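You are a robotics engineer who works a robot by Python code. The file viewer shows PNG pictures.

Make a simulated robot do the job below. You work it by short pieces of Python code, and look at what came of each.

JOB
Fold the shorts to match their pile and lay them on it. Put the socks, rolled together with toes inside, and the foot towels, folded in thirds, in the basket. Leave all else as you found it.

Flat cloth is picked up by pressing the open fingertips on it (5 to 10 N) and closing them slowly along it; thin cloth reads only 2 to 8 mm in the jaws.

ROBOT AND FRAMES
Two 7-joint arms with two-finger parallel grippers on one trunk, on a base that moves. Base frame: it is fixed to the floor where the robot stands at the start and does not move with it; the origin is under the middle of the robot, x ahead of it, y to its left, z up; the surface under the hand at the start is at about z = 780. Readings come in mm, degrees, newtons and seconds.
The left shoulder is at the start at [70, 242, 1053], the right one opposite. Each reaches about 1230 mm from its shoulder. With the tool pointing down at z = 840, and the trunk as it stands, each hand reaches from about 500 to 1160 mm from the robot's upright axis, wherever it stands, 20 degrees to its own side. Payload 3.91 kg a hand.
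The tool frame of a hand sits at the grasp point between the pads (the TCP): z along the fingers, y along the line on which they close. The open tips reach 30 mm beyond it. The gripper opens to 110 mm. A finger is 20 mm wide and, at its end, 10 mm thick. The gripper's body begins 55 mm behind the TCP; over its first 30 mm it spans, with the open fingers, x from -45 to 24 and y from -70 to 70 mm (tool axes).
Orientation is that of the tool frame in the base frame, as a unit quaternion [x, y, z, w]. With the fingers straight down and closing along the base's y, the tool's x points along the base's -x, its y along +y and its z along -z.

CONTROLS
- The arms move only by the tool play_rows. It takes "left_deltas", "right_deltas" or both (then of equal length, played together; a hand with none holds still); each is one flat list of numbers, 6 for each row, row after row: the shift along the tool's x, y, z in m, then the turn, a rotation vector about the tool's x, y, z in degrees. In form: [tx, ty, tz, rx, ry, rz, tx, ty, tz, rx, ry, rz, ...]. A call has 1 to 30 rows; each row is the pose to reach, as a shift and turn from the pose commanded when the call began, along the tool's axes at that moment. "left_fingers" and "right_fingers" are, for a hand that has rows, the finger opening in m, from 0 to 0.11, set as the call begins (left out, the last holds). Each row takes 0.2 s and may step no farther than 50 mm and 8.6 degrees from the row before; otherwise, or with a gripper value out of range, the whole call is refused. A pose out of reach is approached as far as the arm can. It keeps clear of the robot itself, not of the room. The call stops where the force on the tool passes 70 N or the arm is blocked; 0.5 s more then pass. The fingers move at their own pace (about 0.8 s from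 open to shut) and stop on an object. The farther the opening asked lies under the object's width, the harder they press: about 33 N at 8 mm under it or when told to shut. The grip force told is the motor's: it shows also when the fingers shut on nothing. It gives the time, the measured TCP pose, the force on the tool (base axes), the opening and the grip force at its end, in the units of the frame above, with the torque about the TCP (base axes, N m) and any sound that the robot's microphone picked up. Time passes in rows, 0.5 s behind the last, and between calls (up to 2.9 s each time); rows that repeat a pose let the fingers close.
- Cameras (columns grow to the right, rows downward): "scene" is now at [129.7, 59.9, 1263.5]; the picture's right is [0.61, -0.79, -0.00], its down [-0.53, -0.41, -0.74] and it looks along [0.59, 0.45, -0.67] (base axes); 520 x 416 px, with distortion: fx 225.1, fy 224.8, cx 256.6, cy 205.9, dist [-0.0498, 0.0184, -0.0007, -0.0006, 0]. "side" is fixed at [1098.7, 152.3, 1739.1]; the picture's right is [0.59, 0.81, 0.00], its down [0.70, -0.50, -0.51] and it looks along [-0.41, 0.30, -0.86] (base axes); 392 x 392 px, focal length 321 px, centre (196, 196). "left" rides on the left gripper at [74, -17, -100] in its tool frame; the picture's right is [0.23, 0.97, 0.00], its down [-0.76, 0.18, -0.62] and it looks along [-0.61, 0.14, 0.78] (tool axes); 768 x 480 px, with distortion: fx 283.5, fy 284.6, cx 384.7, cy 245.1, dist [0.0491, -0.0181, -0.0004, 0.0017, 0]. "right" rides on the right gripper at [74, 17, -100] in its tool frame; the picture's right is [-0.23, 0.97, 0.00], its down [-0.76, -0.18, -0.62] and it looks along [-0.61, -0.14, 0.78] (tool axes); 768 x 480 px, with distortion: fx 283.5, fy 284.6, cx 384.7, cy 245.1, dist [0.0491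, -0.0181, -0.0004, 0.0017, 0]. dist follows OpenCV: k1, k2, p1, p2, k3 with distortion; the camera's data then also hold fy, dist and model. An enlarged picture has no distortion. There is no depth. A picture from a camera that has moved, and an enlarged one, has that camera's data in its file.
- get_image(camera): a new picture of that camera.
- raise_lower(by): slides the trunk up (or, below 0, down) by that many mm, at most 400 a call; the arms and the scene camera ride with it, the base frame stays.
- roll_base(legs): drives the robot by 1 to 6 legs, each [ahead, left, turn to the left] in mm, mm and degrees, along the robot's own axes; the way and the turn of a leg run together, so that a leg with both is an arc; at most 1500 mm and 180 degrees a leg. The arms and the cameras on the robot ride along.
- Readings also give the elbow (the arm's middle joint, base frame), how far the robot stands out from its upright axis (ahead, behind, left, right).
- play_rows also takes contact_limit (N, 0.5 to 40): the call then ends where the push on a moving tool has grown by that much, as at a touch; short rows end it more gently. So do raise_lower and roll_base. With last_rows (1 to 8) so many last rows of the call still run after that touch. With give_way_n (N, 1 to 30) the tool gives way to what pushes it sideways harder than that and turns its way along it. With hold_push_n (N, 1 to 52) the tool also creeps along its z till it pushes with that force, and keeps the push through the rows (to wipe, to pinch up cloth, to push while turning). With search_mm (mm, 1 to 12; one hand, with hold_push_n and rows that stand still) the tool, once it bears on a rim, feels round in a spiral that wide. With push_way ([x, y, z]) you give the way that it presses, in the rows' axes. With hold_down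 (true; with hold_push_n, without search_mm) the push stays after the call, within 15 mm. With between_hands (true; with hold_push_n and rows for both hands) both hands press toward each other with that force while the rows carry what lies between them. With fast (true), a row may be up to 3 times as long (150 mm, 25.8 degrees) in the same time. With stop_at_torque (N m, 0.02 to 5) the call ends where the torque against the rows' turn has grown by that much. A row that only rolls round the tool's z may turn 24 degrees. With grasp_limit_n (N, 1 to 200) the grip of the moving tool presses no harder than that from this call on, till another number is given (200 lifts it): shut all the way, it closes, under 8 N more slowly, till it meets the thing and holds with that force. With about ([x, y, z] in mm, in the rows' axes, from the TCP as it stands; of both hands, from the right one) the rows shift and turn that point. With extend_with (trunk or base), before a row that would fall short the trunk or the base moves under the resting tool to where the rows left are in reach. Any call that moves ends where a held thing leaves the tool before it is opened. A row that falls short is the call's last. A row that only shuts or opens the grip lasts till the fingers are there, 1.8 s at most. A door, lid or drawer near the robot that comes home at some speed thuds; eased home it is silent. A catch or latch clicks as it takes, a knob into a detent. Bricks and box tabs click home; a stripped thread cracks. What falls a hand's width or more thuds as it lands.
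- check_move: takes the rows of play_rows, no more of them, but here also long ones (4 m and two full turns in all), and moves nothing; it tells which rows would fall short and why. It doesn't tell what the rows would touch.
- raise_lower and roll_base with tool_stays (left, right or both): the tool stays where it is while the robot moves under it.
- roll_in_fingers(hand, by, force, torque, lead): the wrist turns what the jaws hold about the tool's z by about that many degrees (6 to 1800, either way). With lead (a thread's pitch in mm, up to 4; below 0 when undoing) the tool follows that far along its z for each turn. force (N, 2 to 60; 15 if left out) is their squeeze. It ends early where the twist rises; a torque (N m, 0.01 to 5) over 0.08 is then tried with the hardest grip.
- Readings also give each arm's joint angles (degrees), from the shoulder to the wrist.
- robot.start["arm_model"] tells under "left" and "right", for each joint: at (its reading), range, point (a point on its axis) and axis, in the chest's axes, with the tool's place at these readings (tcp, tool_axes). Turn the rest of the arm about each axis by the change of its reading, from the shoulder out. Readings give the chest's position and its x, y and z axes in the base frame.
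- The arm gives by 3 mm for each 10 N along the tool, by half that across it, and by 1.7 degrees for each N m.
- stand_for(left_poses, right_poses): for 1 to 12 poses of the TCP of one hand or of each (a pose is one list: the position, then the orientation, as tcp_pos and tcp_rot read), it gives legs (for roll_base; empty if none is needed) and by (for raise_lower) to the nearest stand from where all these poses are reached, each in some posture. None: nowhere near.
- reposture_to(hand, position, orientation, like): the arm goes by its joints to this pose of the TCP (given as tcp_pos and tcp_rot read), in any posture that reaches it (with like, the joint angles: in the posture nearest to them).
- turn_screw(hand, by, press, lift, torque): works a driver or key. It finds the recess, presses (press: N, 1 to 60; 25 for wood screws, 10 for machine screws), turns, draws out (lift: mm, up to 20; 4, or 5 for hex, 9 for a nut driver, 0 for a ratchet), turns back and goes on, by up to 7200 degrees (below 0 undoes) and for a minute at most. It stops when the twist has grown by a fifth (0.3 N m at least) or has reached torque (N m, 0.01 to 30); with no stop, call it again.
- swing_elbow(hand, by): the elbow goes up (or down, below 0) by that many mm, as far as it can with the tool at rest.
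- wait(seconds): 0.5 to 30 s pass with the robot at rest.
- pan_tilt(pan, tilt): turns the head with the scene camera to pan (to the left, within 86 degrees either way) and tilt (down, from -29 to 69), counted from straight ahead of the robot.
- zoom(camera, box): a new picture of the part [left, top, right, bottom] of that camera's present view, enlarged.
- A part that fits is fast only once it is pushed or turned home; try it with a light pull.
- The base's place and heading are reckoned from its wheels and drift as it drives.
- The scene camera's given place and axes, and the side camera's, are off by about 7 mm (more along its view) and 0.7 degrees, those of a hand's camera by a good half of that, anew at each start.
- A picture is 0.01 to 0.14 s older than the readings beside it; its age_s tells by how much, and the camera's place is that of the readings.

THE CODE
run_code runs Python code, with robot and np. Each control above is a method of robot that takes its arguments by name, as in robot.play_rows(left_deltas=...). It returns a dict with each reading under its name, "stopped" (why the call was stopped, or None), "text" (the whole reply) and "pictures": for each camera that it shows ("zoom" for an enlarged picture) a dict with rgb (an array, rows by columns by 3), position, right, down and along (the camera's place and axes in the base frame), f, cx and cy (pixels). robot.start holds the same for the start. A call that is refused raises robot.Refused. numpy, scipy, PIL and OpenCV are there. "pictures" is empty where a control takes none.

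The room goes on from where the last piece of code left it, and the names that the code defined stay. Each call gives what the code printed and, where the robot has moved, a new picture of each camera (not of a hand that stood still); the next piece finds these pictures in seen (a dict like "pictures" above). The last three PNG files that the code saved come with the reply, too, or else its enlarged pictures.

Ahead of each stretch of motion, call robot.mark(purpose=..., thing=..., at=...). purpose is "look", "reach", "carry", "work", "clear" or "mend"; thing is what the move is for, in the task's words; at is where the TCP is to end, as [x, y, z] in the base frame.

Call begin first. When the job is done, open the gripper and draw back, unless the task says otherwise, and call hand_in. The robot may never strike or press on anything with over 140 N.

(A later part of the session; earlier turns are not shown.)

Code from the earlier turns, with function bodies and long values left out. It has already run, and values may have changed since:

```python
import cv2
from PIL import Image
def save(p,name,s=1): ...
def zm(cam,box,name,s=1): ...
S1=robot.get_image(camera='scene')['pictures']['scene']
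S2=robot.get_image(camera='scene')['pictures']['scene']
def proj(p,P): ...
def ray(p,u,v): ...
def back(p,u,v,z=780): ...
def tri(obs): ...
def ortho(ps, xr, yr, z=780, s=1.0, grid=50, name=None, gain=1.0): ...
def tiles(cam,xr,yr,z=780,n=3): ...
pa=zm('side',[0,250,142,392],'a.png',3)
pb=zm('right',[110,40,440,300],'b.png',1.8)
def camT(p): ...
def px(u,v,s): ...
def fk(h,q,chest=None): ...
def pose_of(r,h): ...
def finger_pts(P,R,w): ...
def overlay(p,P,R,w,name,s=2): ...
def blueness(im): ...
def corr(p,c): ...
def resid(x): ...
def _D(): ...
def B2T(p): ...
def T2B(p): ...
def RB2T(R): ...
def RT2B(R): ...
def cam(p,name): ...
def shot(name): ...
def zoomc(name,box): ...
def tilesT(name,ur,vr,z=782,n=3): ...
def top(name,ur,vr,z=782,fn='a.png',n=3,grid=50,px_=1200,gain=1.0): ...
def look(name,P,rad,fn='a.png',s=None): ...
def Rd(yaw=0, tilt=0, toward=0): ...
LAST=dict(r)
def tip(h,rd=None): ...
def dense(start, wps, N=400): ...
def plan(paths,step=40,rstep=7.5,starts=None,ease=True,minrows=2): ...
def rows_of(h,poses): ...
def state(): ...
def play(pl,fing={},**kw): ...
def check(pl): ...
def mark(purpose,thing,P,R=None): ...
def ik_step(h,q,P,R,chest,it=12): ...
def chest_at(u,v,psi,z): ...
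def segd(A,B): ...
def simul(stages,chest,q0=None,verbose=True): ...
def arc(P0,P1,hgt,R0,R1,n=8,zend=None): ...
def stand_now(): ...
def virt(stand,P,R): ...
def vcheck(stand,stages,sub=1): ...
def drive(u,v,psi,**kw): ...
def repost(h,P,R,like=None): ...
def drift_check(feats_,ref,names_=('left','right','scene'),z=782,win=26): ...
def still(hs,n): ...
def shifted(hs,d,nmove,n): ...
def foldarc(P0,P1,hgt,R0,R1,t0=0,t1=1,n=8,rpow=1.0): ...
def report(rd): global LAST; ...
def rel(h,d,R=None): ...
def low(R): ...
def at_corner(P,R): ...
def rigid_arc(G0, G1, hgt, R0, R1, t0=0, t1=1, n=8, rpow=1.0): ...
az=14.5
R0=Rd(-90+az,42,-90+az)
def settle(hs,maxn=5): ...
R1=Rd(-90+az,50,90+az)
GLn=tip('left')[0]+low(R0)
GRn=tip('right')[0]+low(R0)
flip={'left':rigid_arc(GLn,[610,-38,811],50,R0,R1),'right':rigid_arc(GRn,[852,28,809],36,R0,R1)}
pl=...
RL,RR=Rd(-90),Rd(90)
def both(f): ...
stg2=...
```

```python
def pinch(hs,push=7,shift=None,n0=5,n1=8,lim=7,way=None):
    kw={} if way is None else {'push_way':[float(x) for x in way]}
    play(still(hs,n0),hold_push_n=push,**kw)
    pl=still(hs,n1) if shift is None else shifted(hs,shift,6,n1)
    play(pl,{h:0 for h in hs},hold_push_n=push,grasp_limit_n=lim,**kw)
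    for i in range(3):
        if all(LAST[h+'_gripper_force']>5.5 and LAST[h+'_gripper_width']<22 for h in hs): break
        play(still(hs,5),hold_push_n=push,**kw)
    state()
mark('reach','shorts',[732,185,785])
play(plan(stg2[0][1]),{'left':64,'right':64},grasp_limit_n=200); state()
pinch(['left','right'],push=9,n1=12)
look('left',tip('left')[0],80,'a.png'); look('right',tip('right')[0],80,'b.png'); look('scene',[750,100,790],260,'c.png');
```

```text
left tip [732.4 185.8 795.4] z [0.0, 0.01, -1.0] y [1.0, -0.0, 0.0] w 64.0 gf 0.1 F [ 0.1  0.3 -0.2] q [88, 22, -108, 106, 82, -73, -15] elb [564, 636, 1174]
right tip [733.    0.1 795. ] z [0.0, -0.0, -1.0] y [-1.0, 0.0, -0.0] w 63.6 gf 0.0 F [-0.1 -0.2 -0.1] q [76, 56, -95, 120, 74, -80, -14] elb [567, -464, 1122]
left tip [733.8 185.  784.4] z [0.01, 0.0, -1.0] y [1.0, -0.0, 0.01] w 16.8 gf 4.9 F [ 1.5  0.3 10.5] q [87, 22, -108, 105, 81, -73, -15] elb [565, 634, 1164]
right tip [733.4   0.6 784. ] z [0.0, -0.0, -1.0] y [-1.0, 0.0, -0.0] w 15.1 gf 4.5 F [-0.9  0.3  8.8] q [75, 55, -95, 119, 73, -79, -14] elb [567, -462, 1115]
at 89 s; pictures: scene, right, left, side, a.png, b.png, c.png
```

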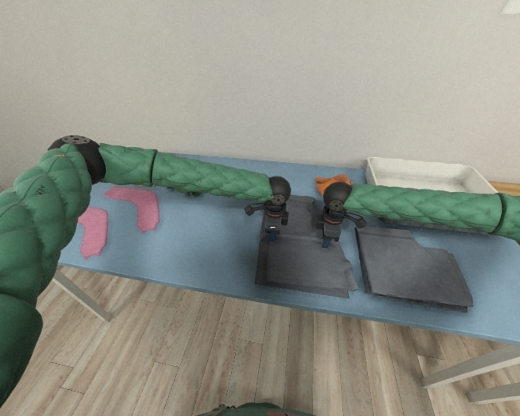

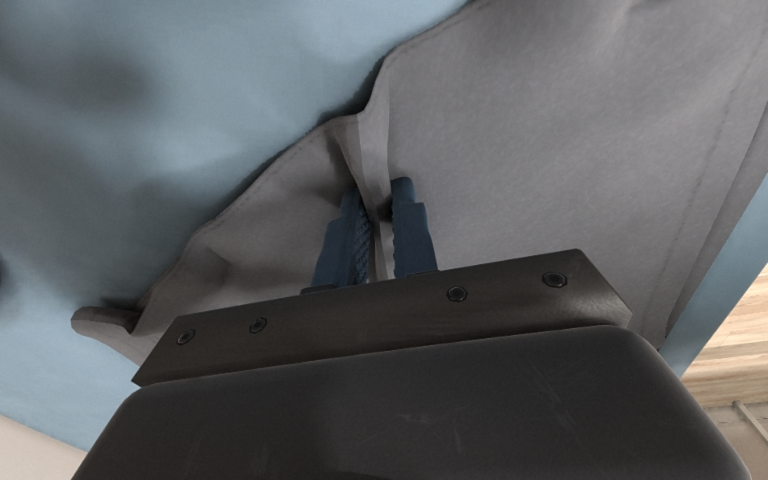

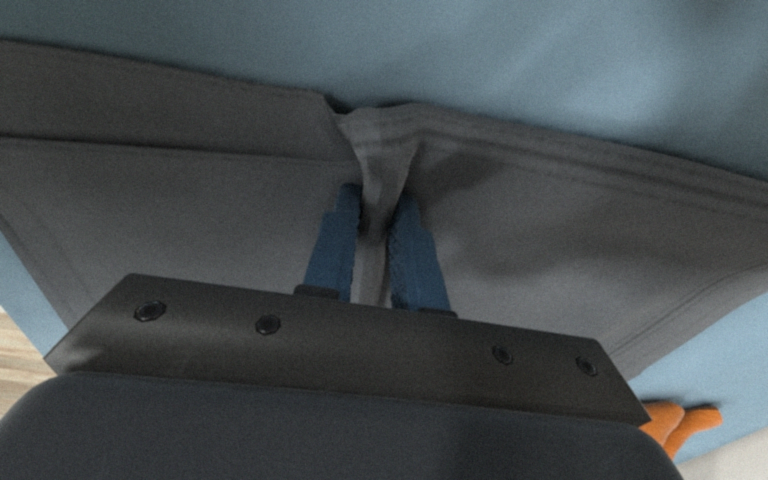

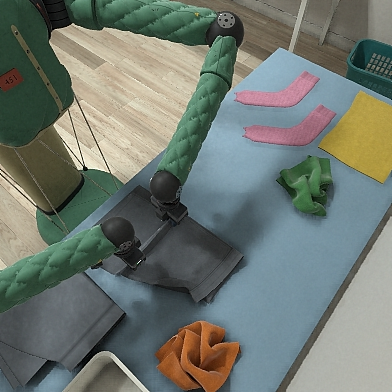

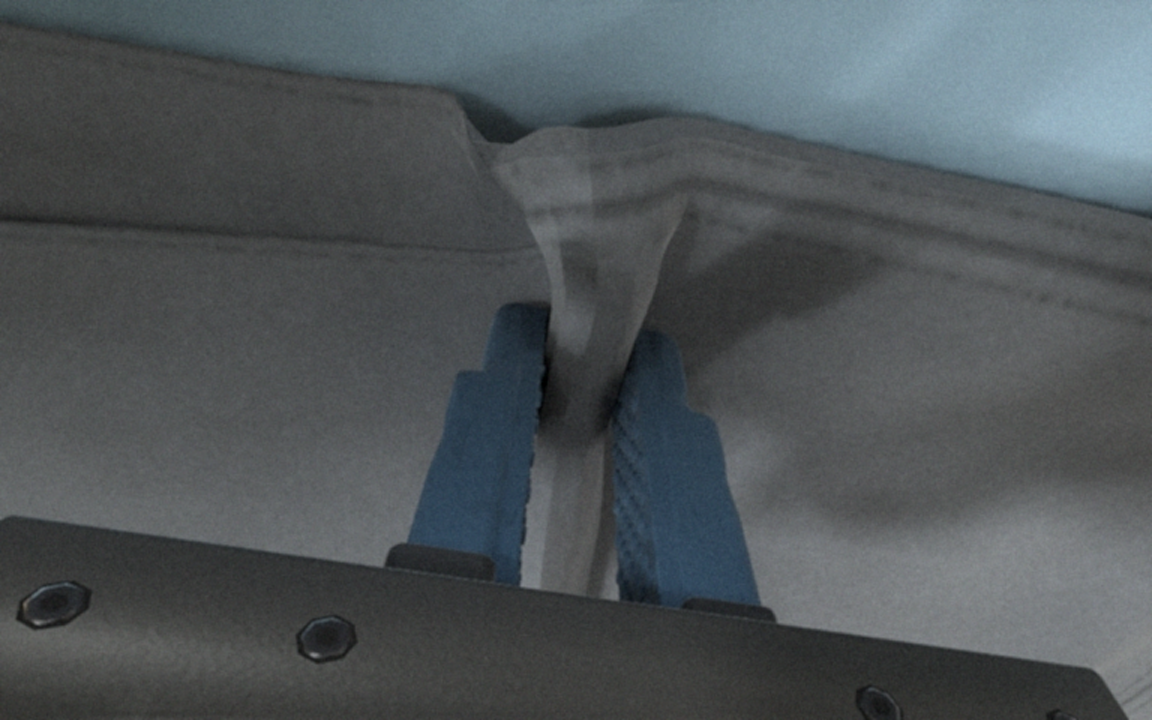

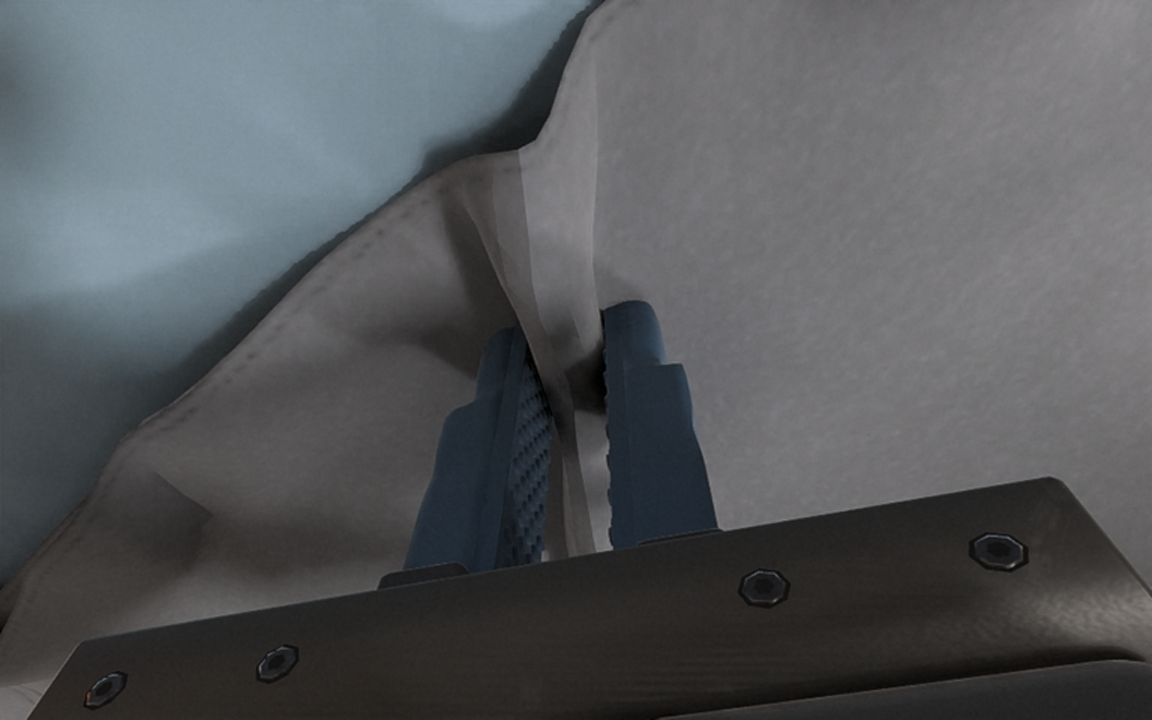

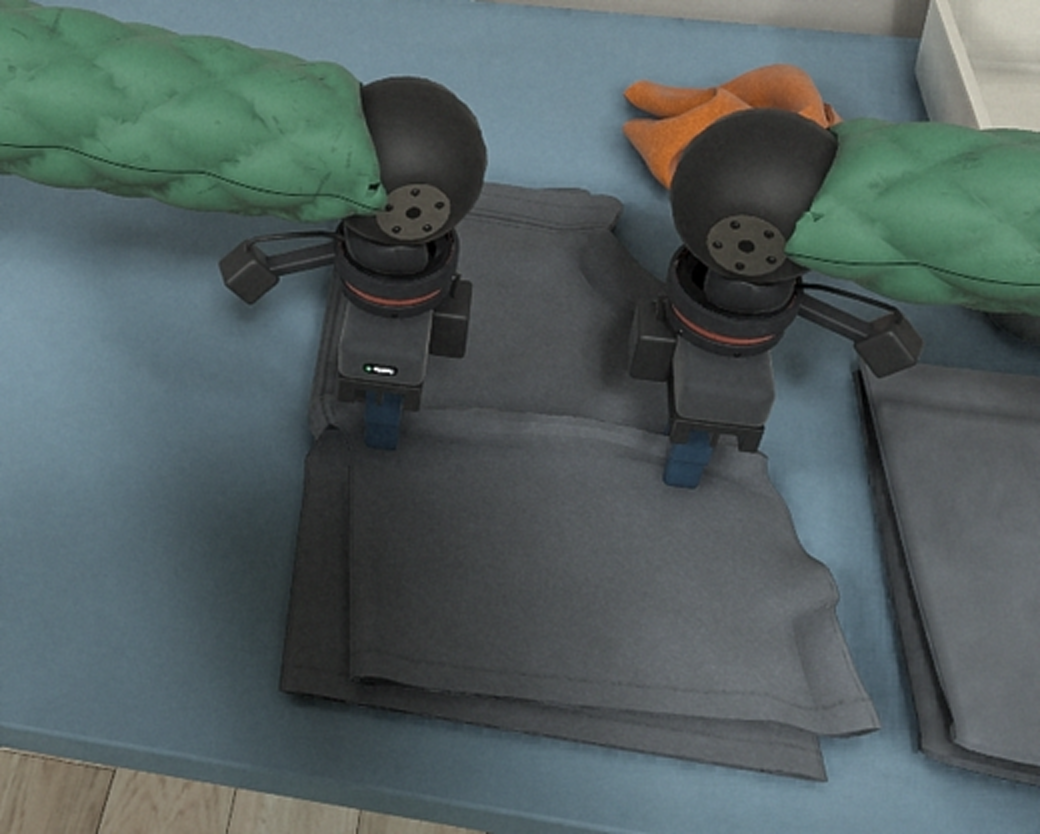

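```python
play(still(['left','right'],4),{'left':0,'right':0},hold_push_n=6,grasp_limit_n=28); state()
mark('carry','shorts',[590,-172,815],Rd(-90,45,0))
play(plan({'left':[([738,184,900],RL),([740,183,1075],RL)],'right':[([738,1,900],RR),([740,2,1075],RR)]},step=30)); state()
look('scene',[740,90,950],260,'a.png'); look('side',[740,90,930],230,'b.png');
```

```text
left tip [733.2 184.4 785.5] z [0.0, -0.0, -1.0] y [1.0, 0.0, 0.0] w 6.5 gf 30.6 F [-1.5 -1.   8.7] q [87, 22, -107, 106, 81, -73, -15] elb [564, 635, 1163]
right tip [733.    0.6 784.4] z [0.0, 0.0, -1.0] y [-1.0, -0.0, 0.0] w 12.2 gf 23.5 F [-0.2  0.5  4.9] q [75, 55, -95, 119, 74, -79, -14] elb [567, -462, 1115]
left tip [ 739.3  183.4 1071.9] z [0.0, 0.0, -1.0] y [1.0, 0.0, 0.0] w 6.3 gf 30.4 F [ 0.3 -0.2 -1.8] q [103, 24, -95, 108, 101, -87, -17] elb [544, 650, 1317]
right tip [ 739.3    3.2 1073.5] z [0.0, 0.0, -1.0] y [-1.0, -0.0, 0.0] w 12.0 gf 23.0 F [ 0.   0.  -1.2] q [93, 56, -82, 122, 97, -98, -14] elb [573, -466, 1229]
at 95 s; pictures: scene, right, left, side, a.png, b.png
```

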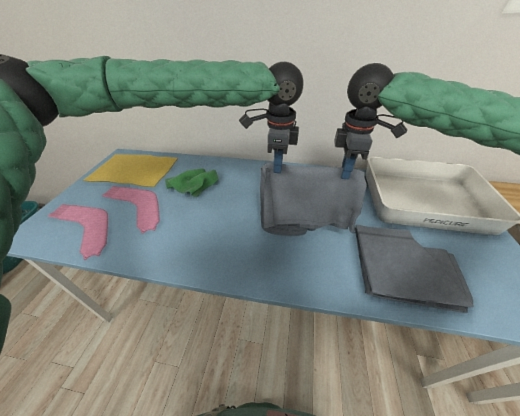

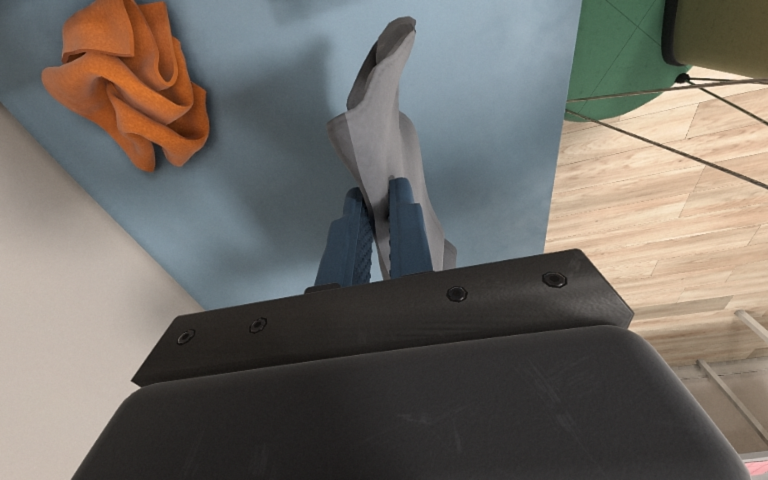

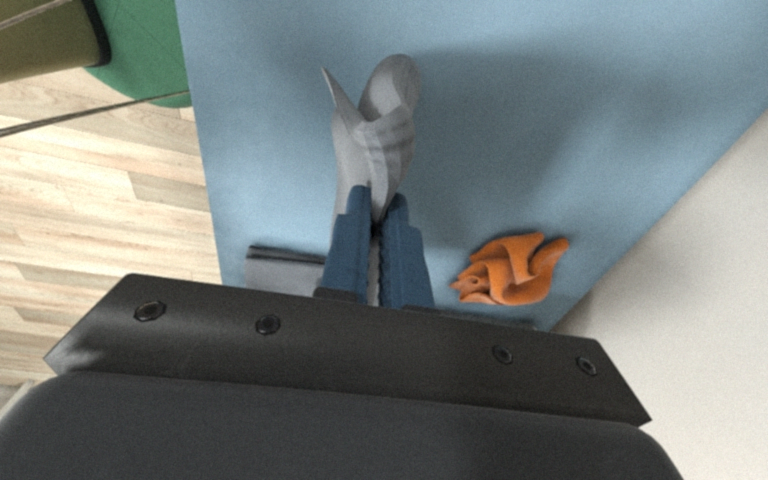

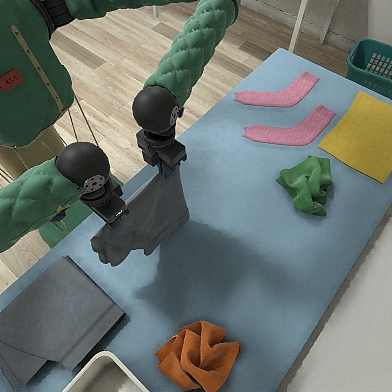

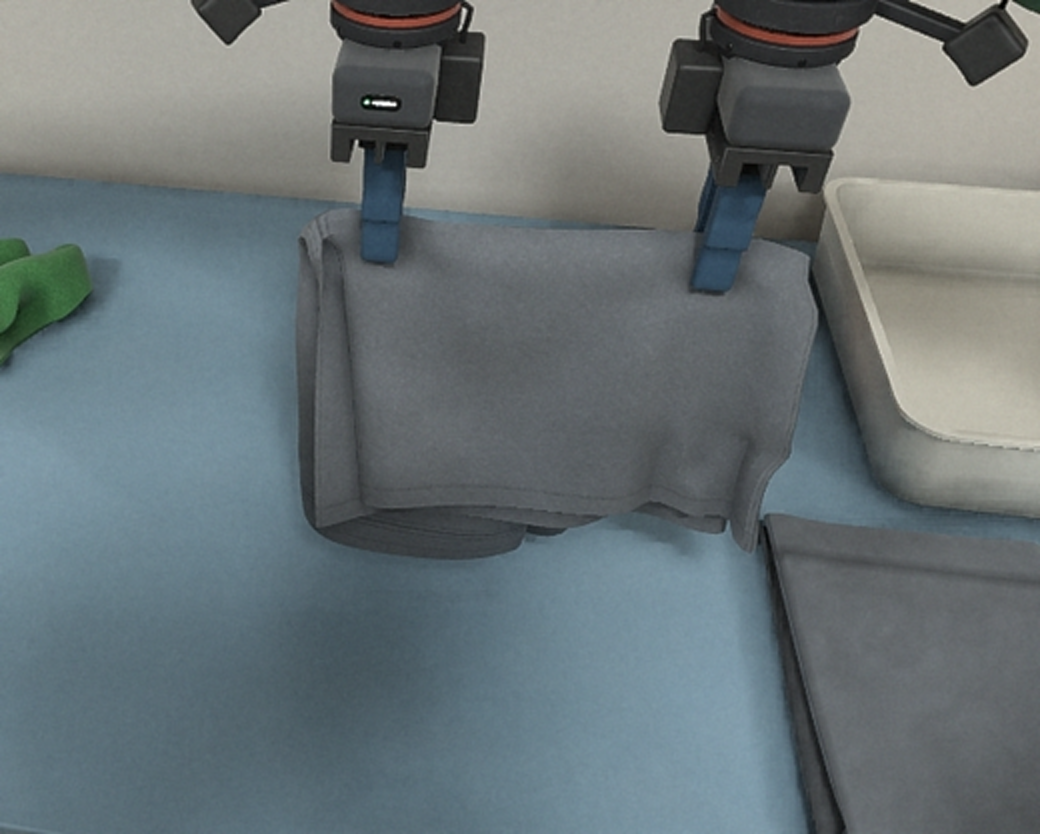

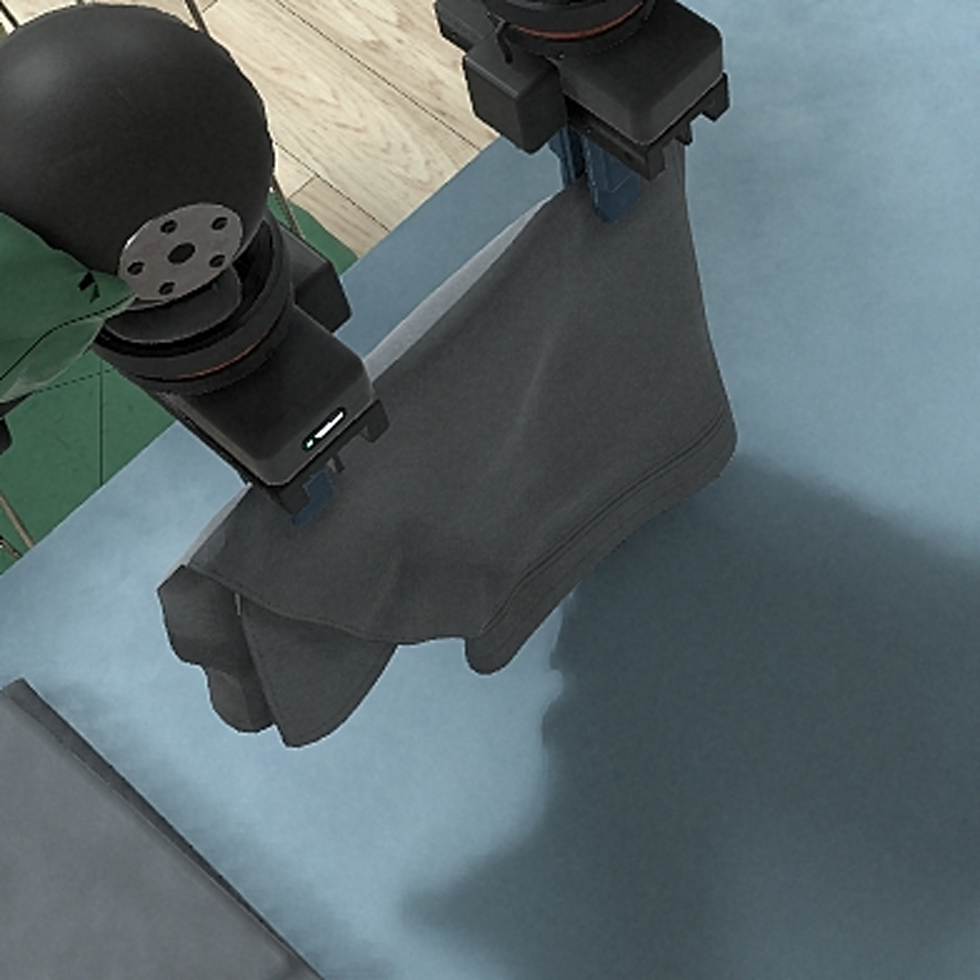

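```python
def backp(p,u,v,axis,val):
    d=ray(p,*px(u,v,p.get('s',1))); o=p['position']; return o+d*(val-o[axis])/d[axis]
def backz(p,u,v,z): return backp(p,u,v,2,z)
a=look('scene',[740,90,950],260,'a.png'); b=look('side',[740,90,930],230,'b.png')
for nm,(u,v) in dict(waistbot=(450,558),hemL=(316,527),hemL2=(365,508),hemmid=(560,510),hemR=(750,550),hemR2=(724,532),topL=(303,238),topR=(808,258),top=(550,228)).items():
    print(nm,[backp(a,u,v,0,uu) for uu in (710,740)])
for nm,(u,v) in dict(wbL=(730,465),wbmid=(620,548),wbR=(487,674),hemR=(290,745),hemR2=(250,730)).items():
    print(nm,[backz(b,u,v,z) for z in (830,890)])
def plane_view(p,ax,val,ar,zr,s=2,name='c.png',grid=50,flip=False):
    # picture of a vertical plane: ax=0 plane u=val (columns v), ax=1 plane v=val (columns u)
    H=int((zr[1]-zr[0])*s); W=int((ar[1]-ar[0])*s); Z=zr[1]-np.arange(H)/s; A=(ar[0]+np.arange(W)/s) if flip else (ar[1]-np.arange(W)/s)
    P=np.zeros((H,W,3)); P[...,ax]=val; P[...,1-ax]=A[None]; P[...,2]=Z[:,None]
    uv=proj(p,P).astype(np.float32); out=cv2.remap(p['rgb'],uv[...,0],uv[...,1],cv2.INTER_CUBIC); ov=out.copy()
    for z in range(int(np.ceil(zr[0]/grid)*grid),int(zr[1])+1,grid): r_=int((zr[1]-z)*s); cv2.line(ov,(0,r_),(W,r_),(255,255,255),1); cv2.putText(out,str(z),(2,r_-2),0,.45,(255,255,0),1); cv2.putText(ov,str(z),(2,r_-2),0,.45,(255,255,0),1)
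    for x in range(int(np.ceil(ar[0]/grid)*grid),int(ar[1])+1,grid): c=int(((x-ar[0]) if flip else (ar[1]-x))*s); cv2.line(ov,(c,0),(c,H),(255,255,255),1); cv2.putText(out,str(x),(c+2,12),0,.45,(255,255,0),1); cv2.putText(ov,str(x),(c+2,12),0,.45,(255,255,0),1)
    Image.fromarray(cv2.addWeighted(ov,.25,out,.75,0)).save(name)
plane_view(a,0,730,(-150,300),(780,1150),s=2.2)
```

```text
waistbot [array([710. , 120. , 842.8]), array([740. , 118.5, 808.1])]
hemL [array([710. , 213.5, 857.3]), array([740. , 217.6, 823.5])]
hemL2 [array([710. , 180.6, 882.4]), array([740. , 182.7, 850.1])]
hemmid [array([710. ,  55.3, 903. ]), array([740.,  50., 872.])]
hemR [array([710. , -66.2, 887.4]), array([740. , -78.8, 855.4])]
hemR2 [array([710. , -46.8, 901. ]), array([740. , -58.2, 869.8])]
topL [array([ 710. ,  224. , 1091.5]), array([ 740. ,  228.7, 1071.7])]
topR [array([ 710. ,  -34.9, 1106.8]), array([ 740. ,  -45.6, 1087.9])]
top [array([ 710. ,   94.2, 1111.3]), array([ 740. ,   91.1, 1092.6])]
wbL [array([781.5, 208.2, 830. ]), array([802.3, 187. , 890. ])]
wbmid [array([769.3, 135.2, 830. ]), array([790.9, 118.8, 890. ])]
wbR [array([764.8,  41.6, 830. ]), array([786.7,  31.4, 890. ])]
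hemR [array([716.5, -47.1, 830. ]), array([741.5, -51.5, 890. ])]
hemR2 [array([695.6, -54.7, 830. ]), array([722.1, -58.6, 890. ])]
at 99 s; pictures: a.png, b.png, c.png
```

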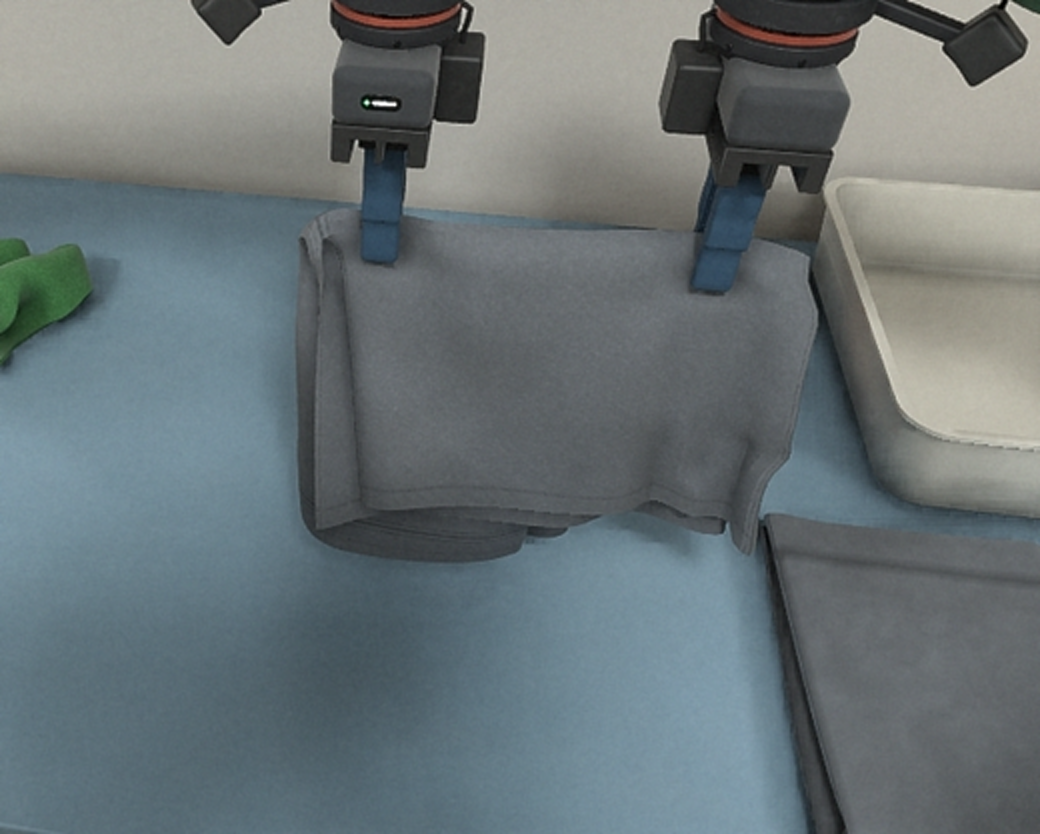

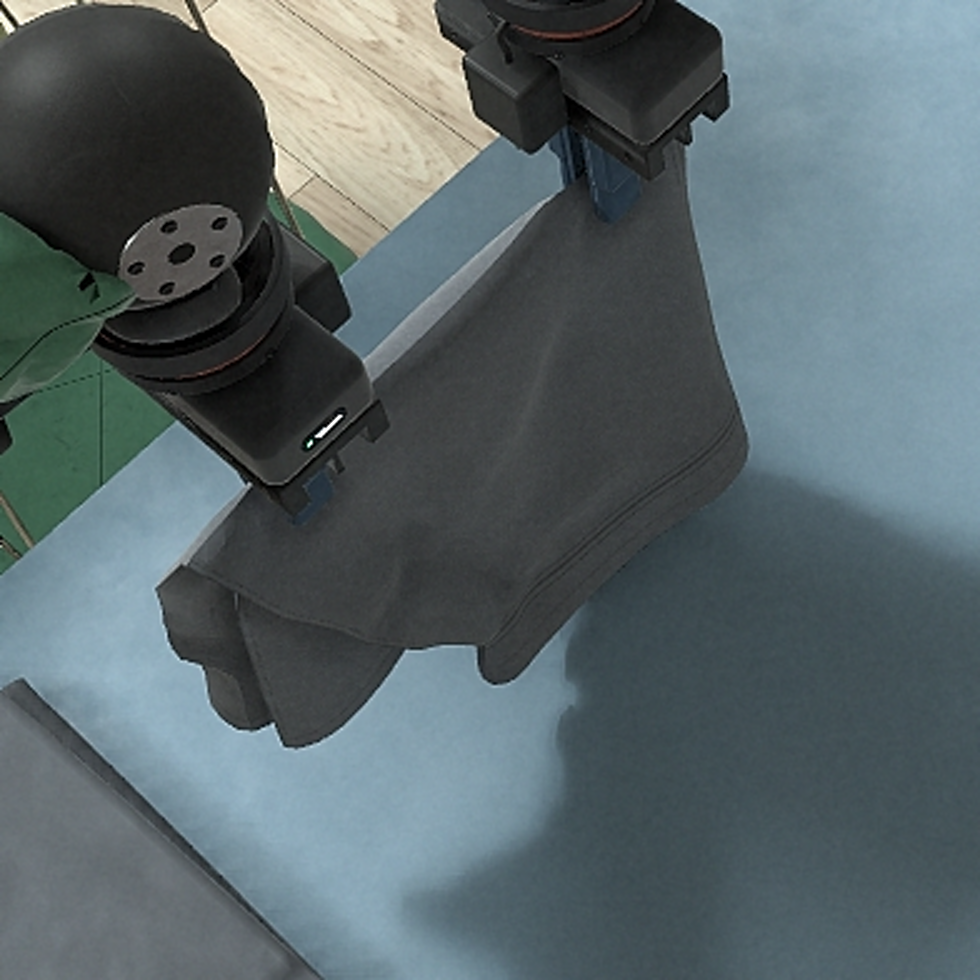

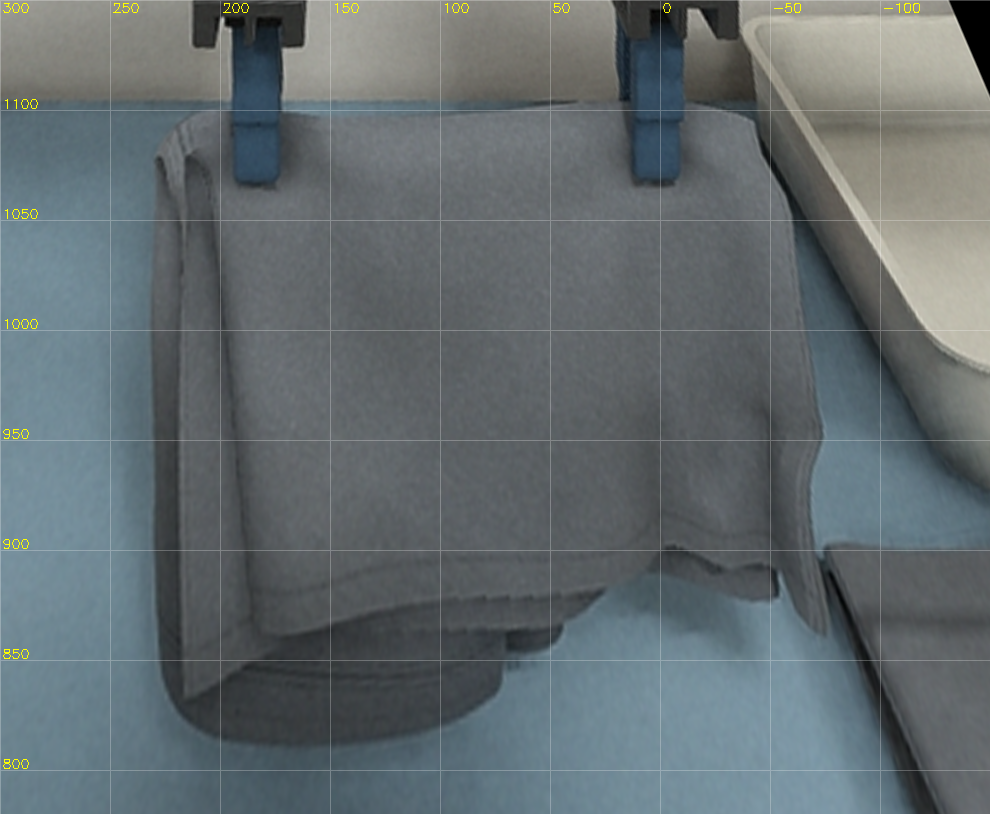

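```python
drive(-30,-150,0); state()
VL,VR=-166,-346
play(plan({'left':[([826,VL,1075],RL)],'right':[([826,VR,1075],RR)]},step=20)); 
report(robot.wait(seconds=1.0)); state()
a=look('scene',[800,-260,900],260,'a.png'); b=look('side',[820,-220,850],150,'b.png'); p=zoomc('left',[280,0,560,200]); save(p,'c.png',1.5)
```

```text
stand [ -25.3 -137.6    0.1 1203. ]
left tip [ 653.4 -195.9 1070.9] z [0.0, -0.0, -1.0] y [0.99, -0.17, 0.0] w 6.3 gf 30.3 F [-0.4 -0.  -2. ] q [103, 25, -95, 108, 101, -87, -17] elb [540, 295, 1316]
right tip [ 622.4 -373.8 1073.3] z [-0.0, -0.0, -1.0] y [-0.98, 0.17, 0.0] w 11.8 gf 23.4 F [-0.2 -0.4 -0.9] q [94, 56, -82, 122, 97, -98, -14] elb [377, -810, 1229]
left tip [ 825.2 -169.6 1075.6] z [0.0, 0.0, -1.0] y [1.0, 0.0, 0.0] w 6.3 gf 29.9 F [ 0.   0.2 -2.2] q [101, 21, -96, 85, 100, -89, -26] elb [554, 263, 1303]
right tip [ 825.4 -349.3 1075.2] z [0.0, -0.0, -1.0] y [-1.0, -0.0, -0.0] w 11.8 gf 22.8 F [-0.2 -0.  -0.6] q [93, 42, -83, 93, 92, -98, -38] elb [475, -711, 1230]
at 106 s; pictures: scene, right, left, side, a.png, b.png, c.png
```

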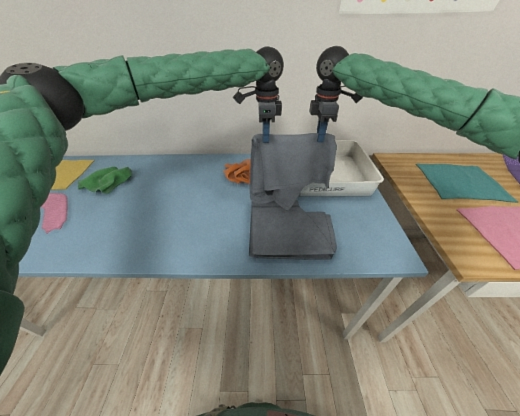

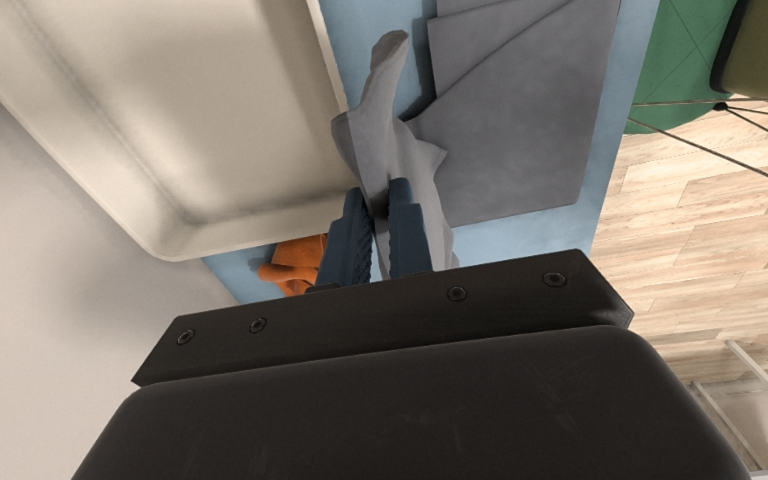

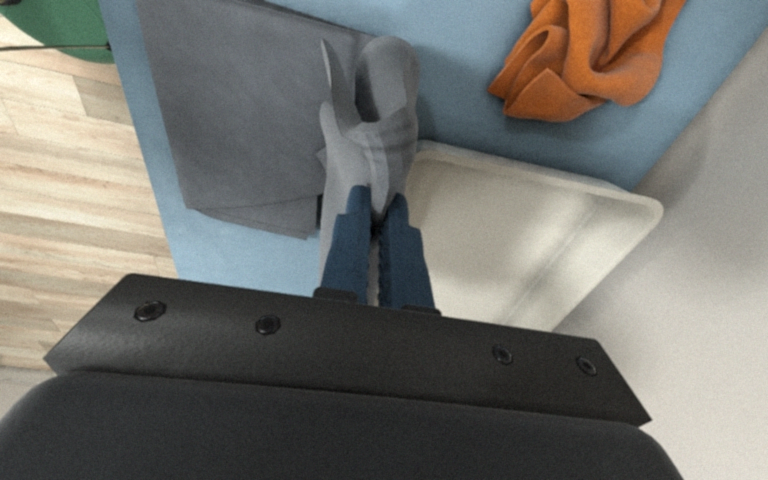

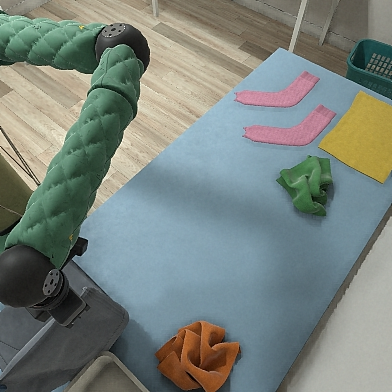

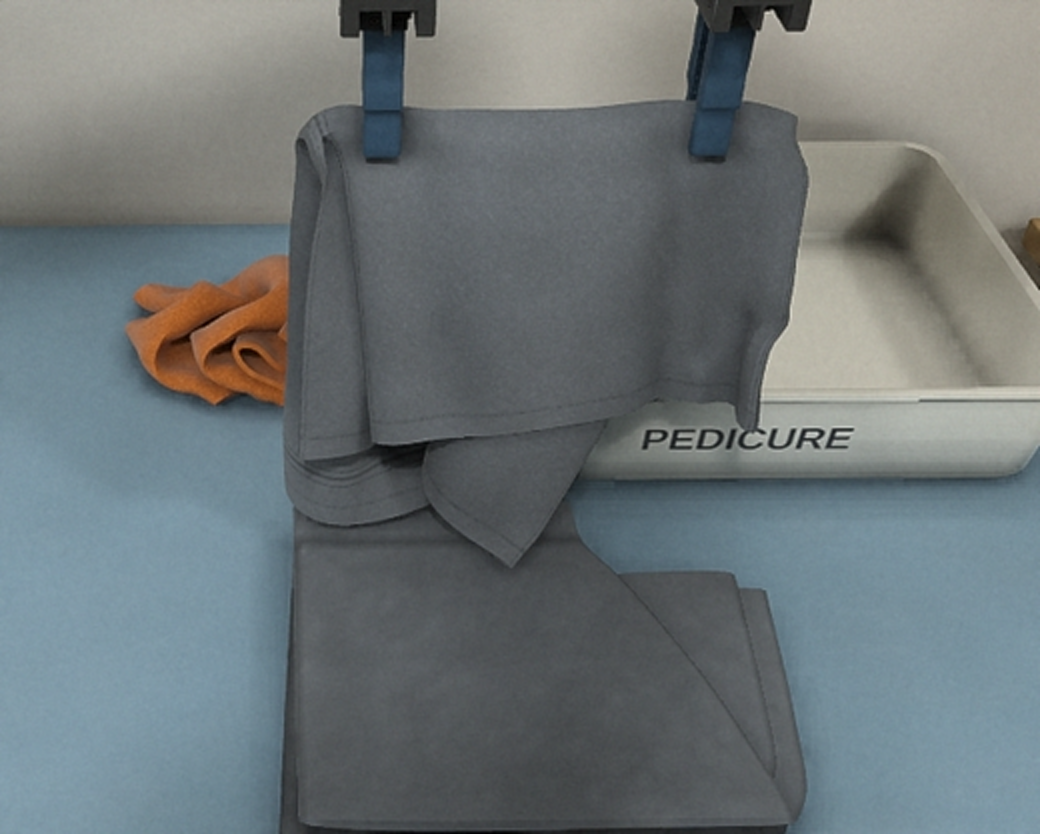

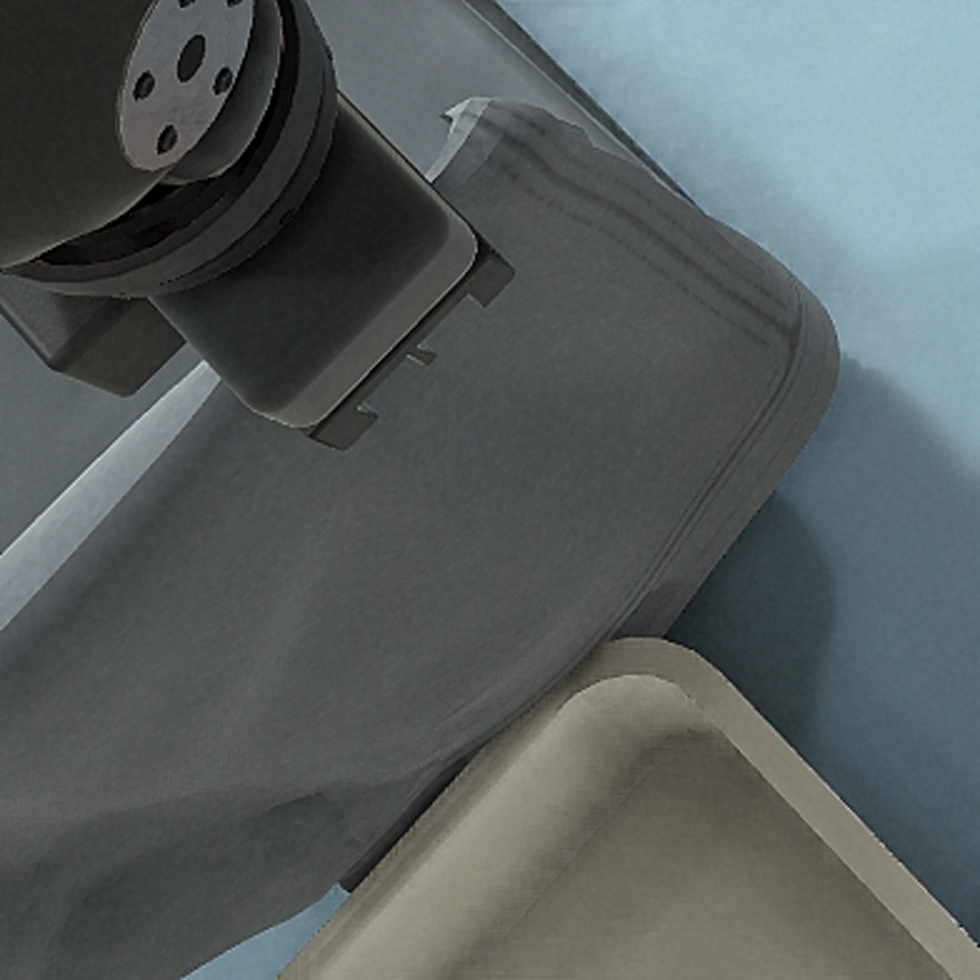

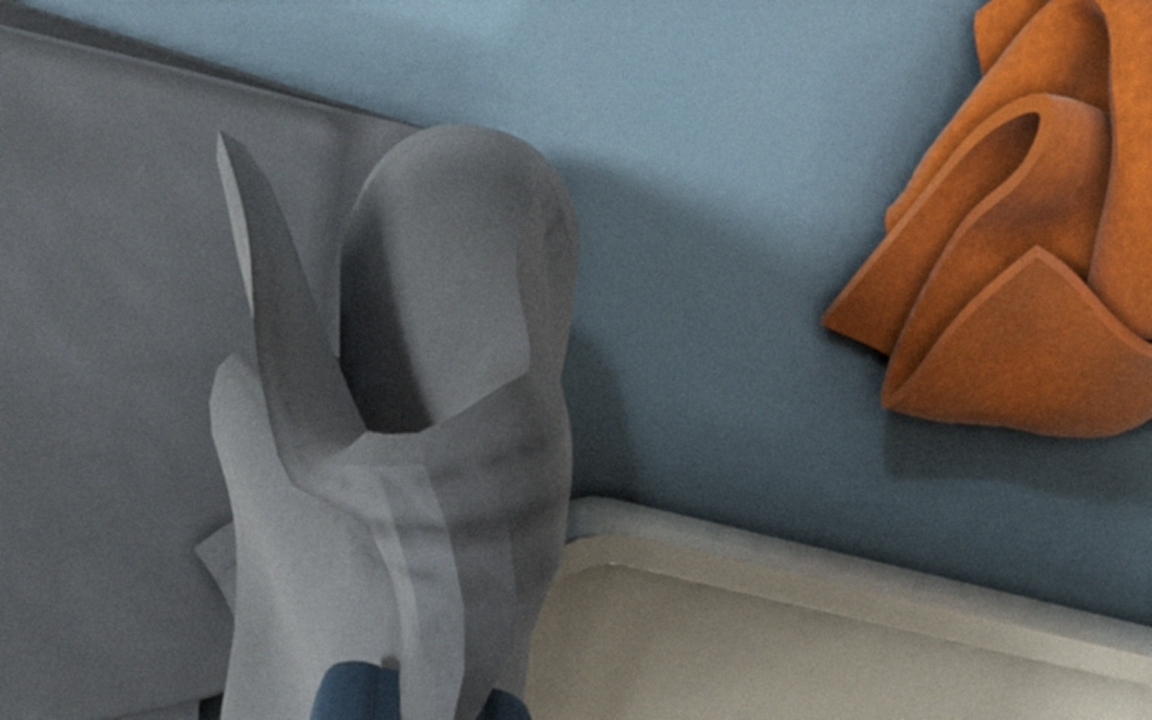

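```python
p=zoomc('right',[290,10,500,270]); save(p,'a.png',1.6)
a=look('scene',[800,-280,920],170,'b.png',2.4)
b=look('side',[800,-330,930],170,'c.png',3)
```

```text
at 106 s; pictures: a.png, b.png, c.png
```

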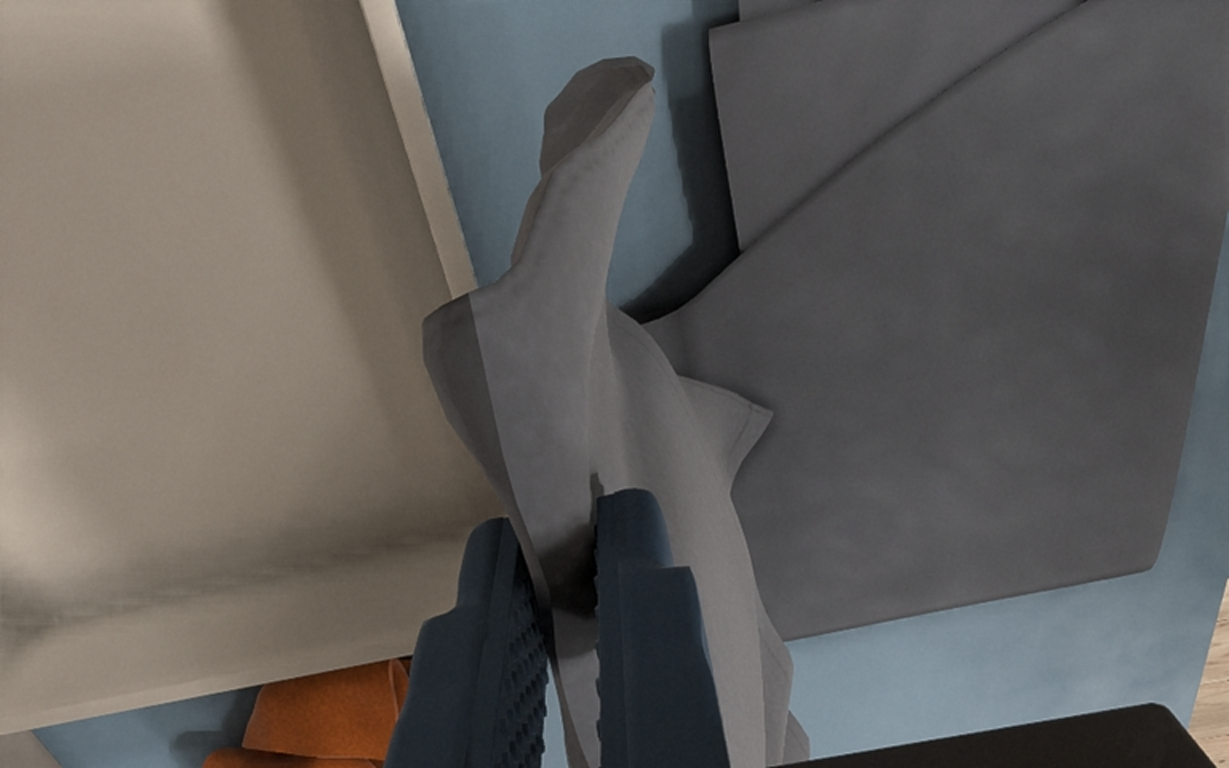

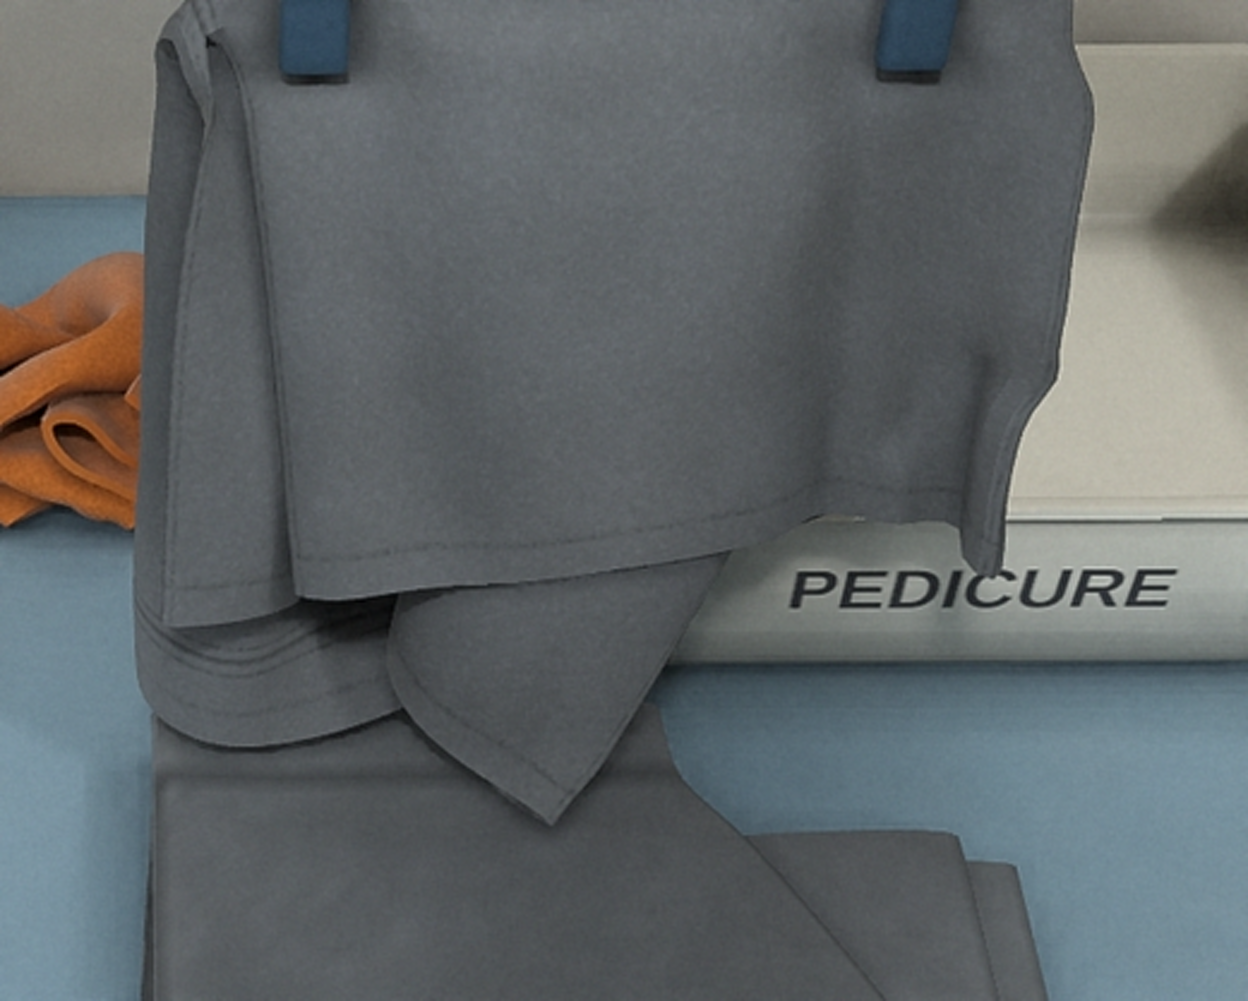

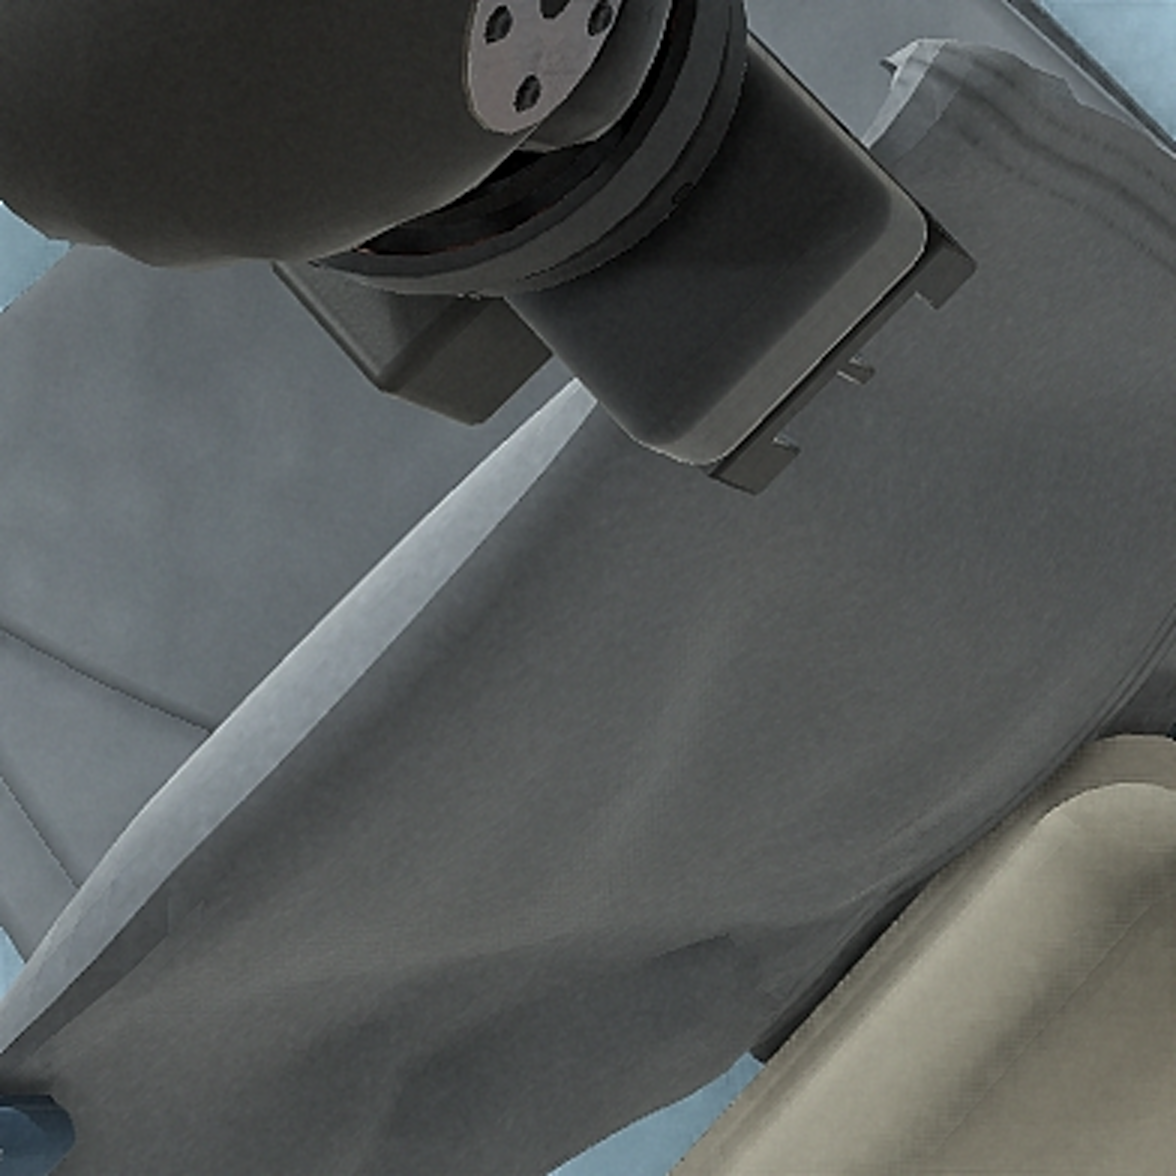

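```python
ortho(shot('right'),(480,950),(-520,-50),z=798,s=1.9,name='a.png')
ortho(shot('left'),(480,950),(-450,20),z=798,s=1.9,name='b.png')
ortho(tilesT('scene',(480,900),(-520,0),798),(480,950),(-520,-50),z=798,s=1.9,name='c.png')
def two(u,z,tilt=0,tw=0,vl=185,vr=5): return {'left':([u,vl,z],Rd(-90,tilt,tw)),'right':([u,vr,z],Rd(90,tilt,tw))}
def seq(lst): return {h:[x[h] for x in lst] for h in lst[0]}
back1=seq([two(760,1105,vl=-120,vr=-300),two(520,1100,vl=150,vr=-30),two(462,1040),two(462,960)])
lay1=seq([two(505,955),two(555,918,5,180),two(610,868,15,180),two(655,822,28,180),two(680,800,35,180)])
check({h:back1[h]+lay1[h] for h in back1});
```

```text
check: every row is in reach
at 106 s; pictures: scene, side, a.png, b.png, c.png
```

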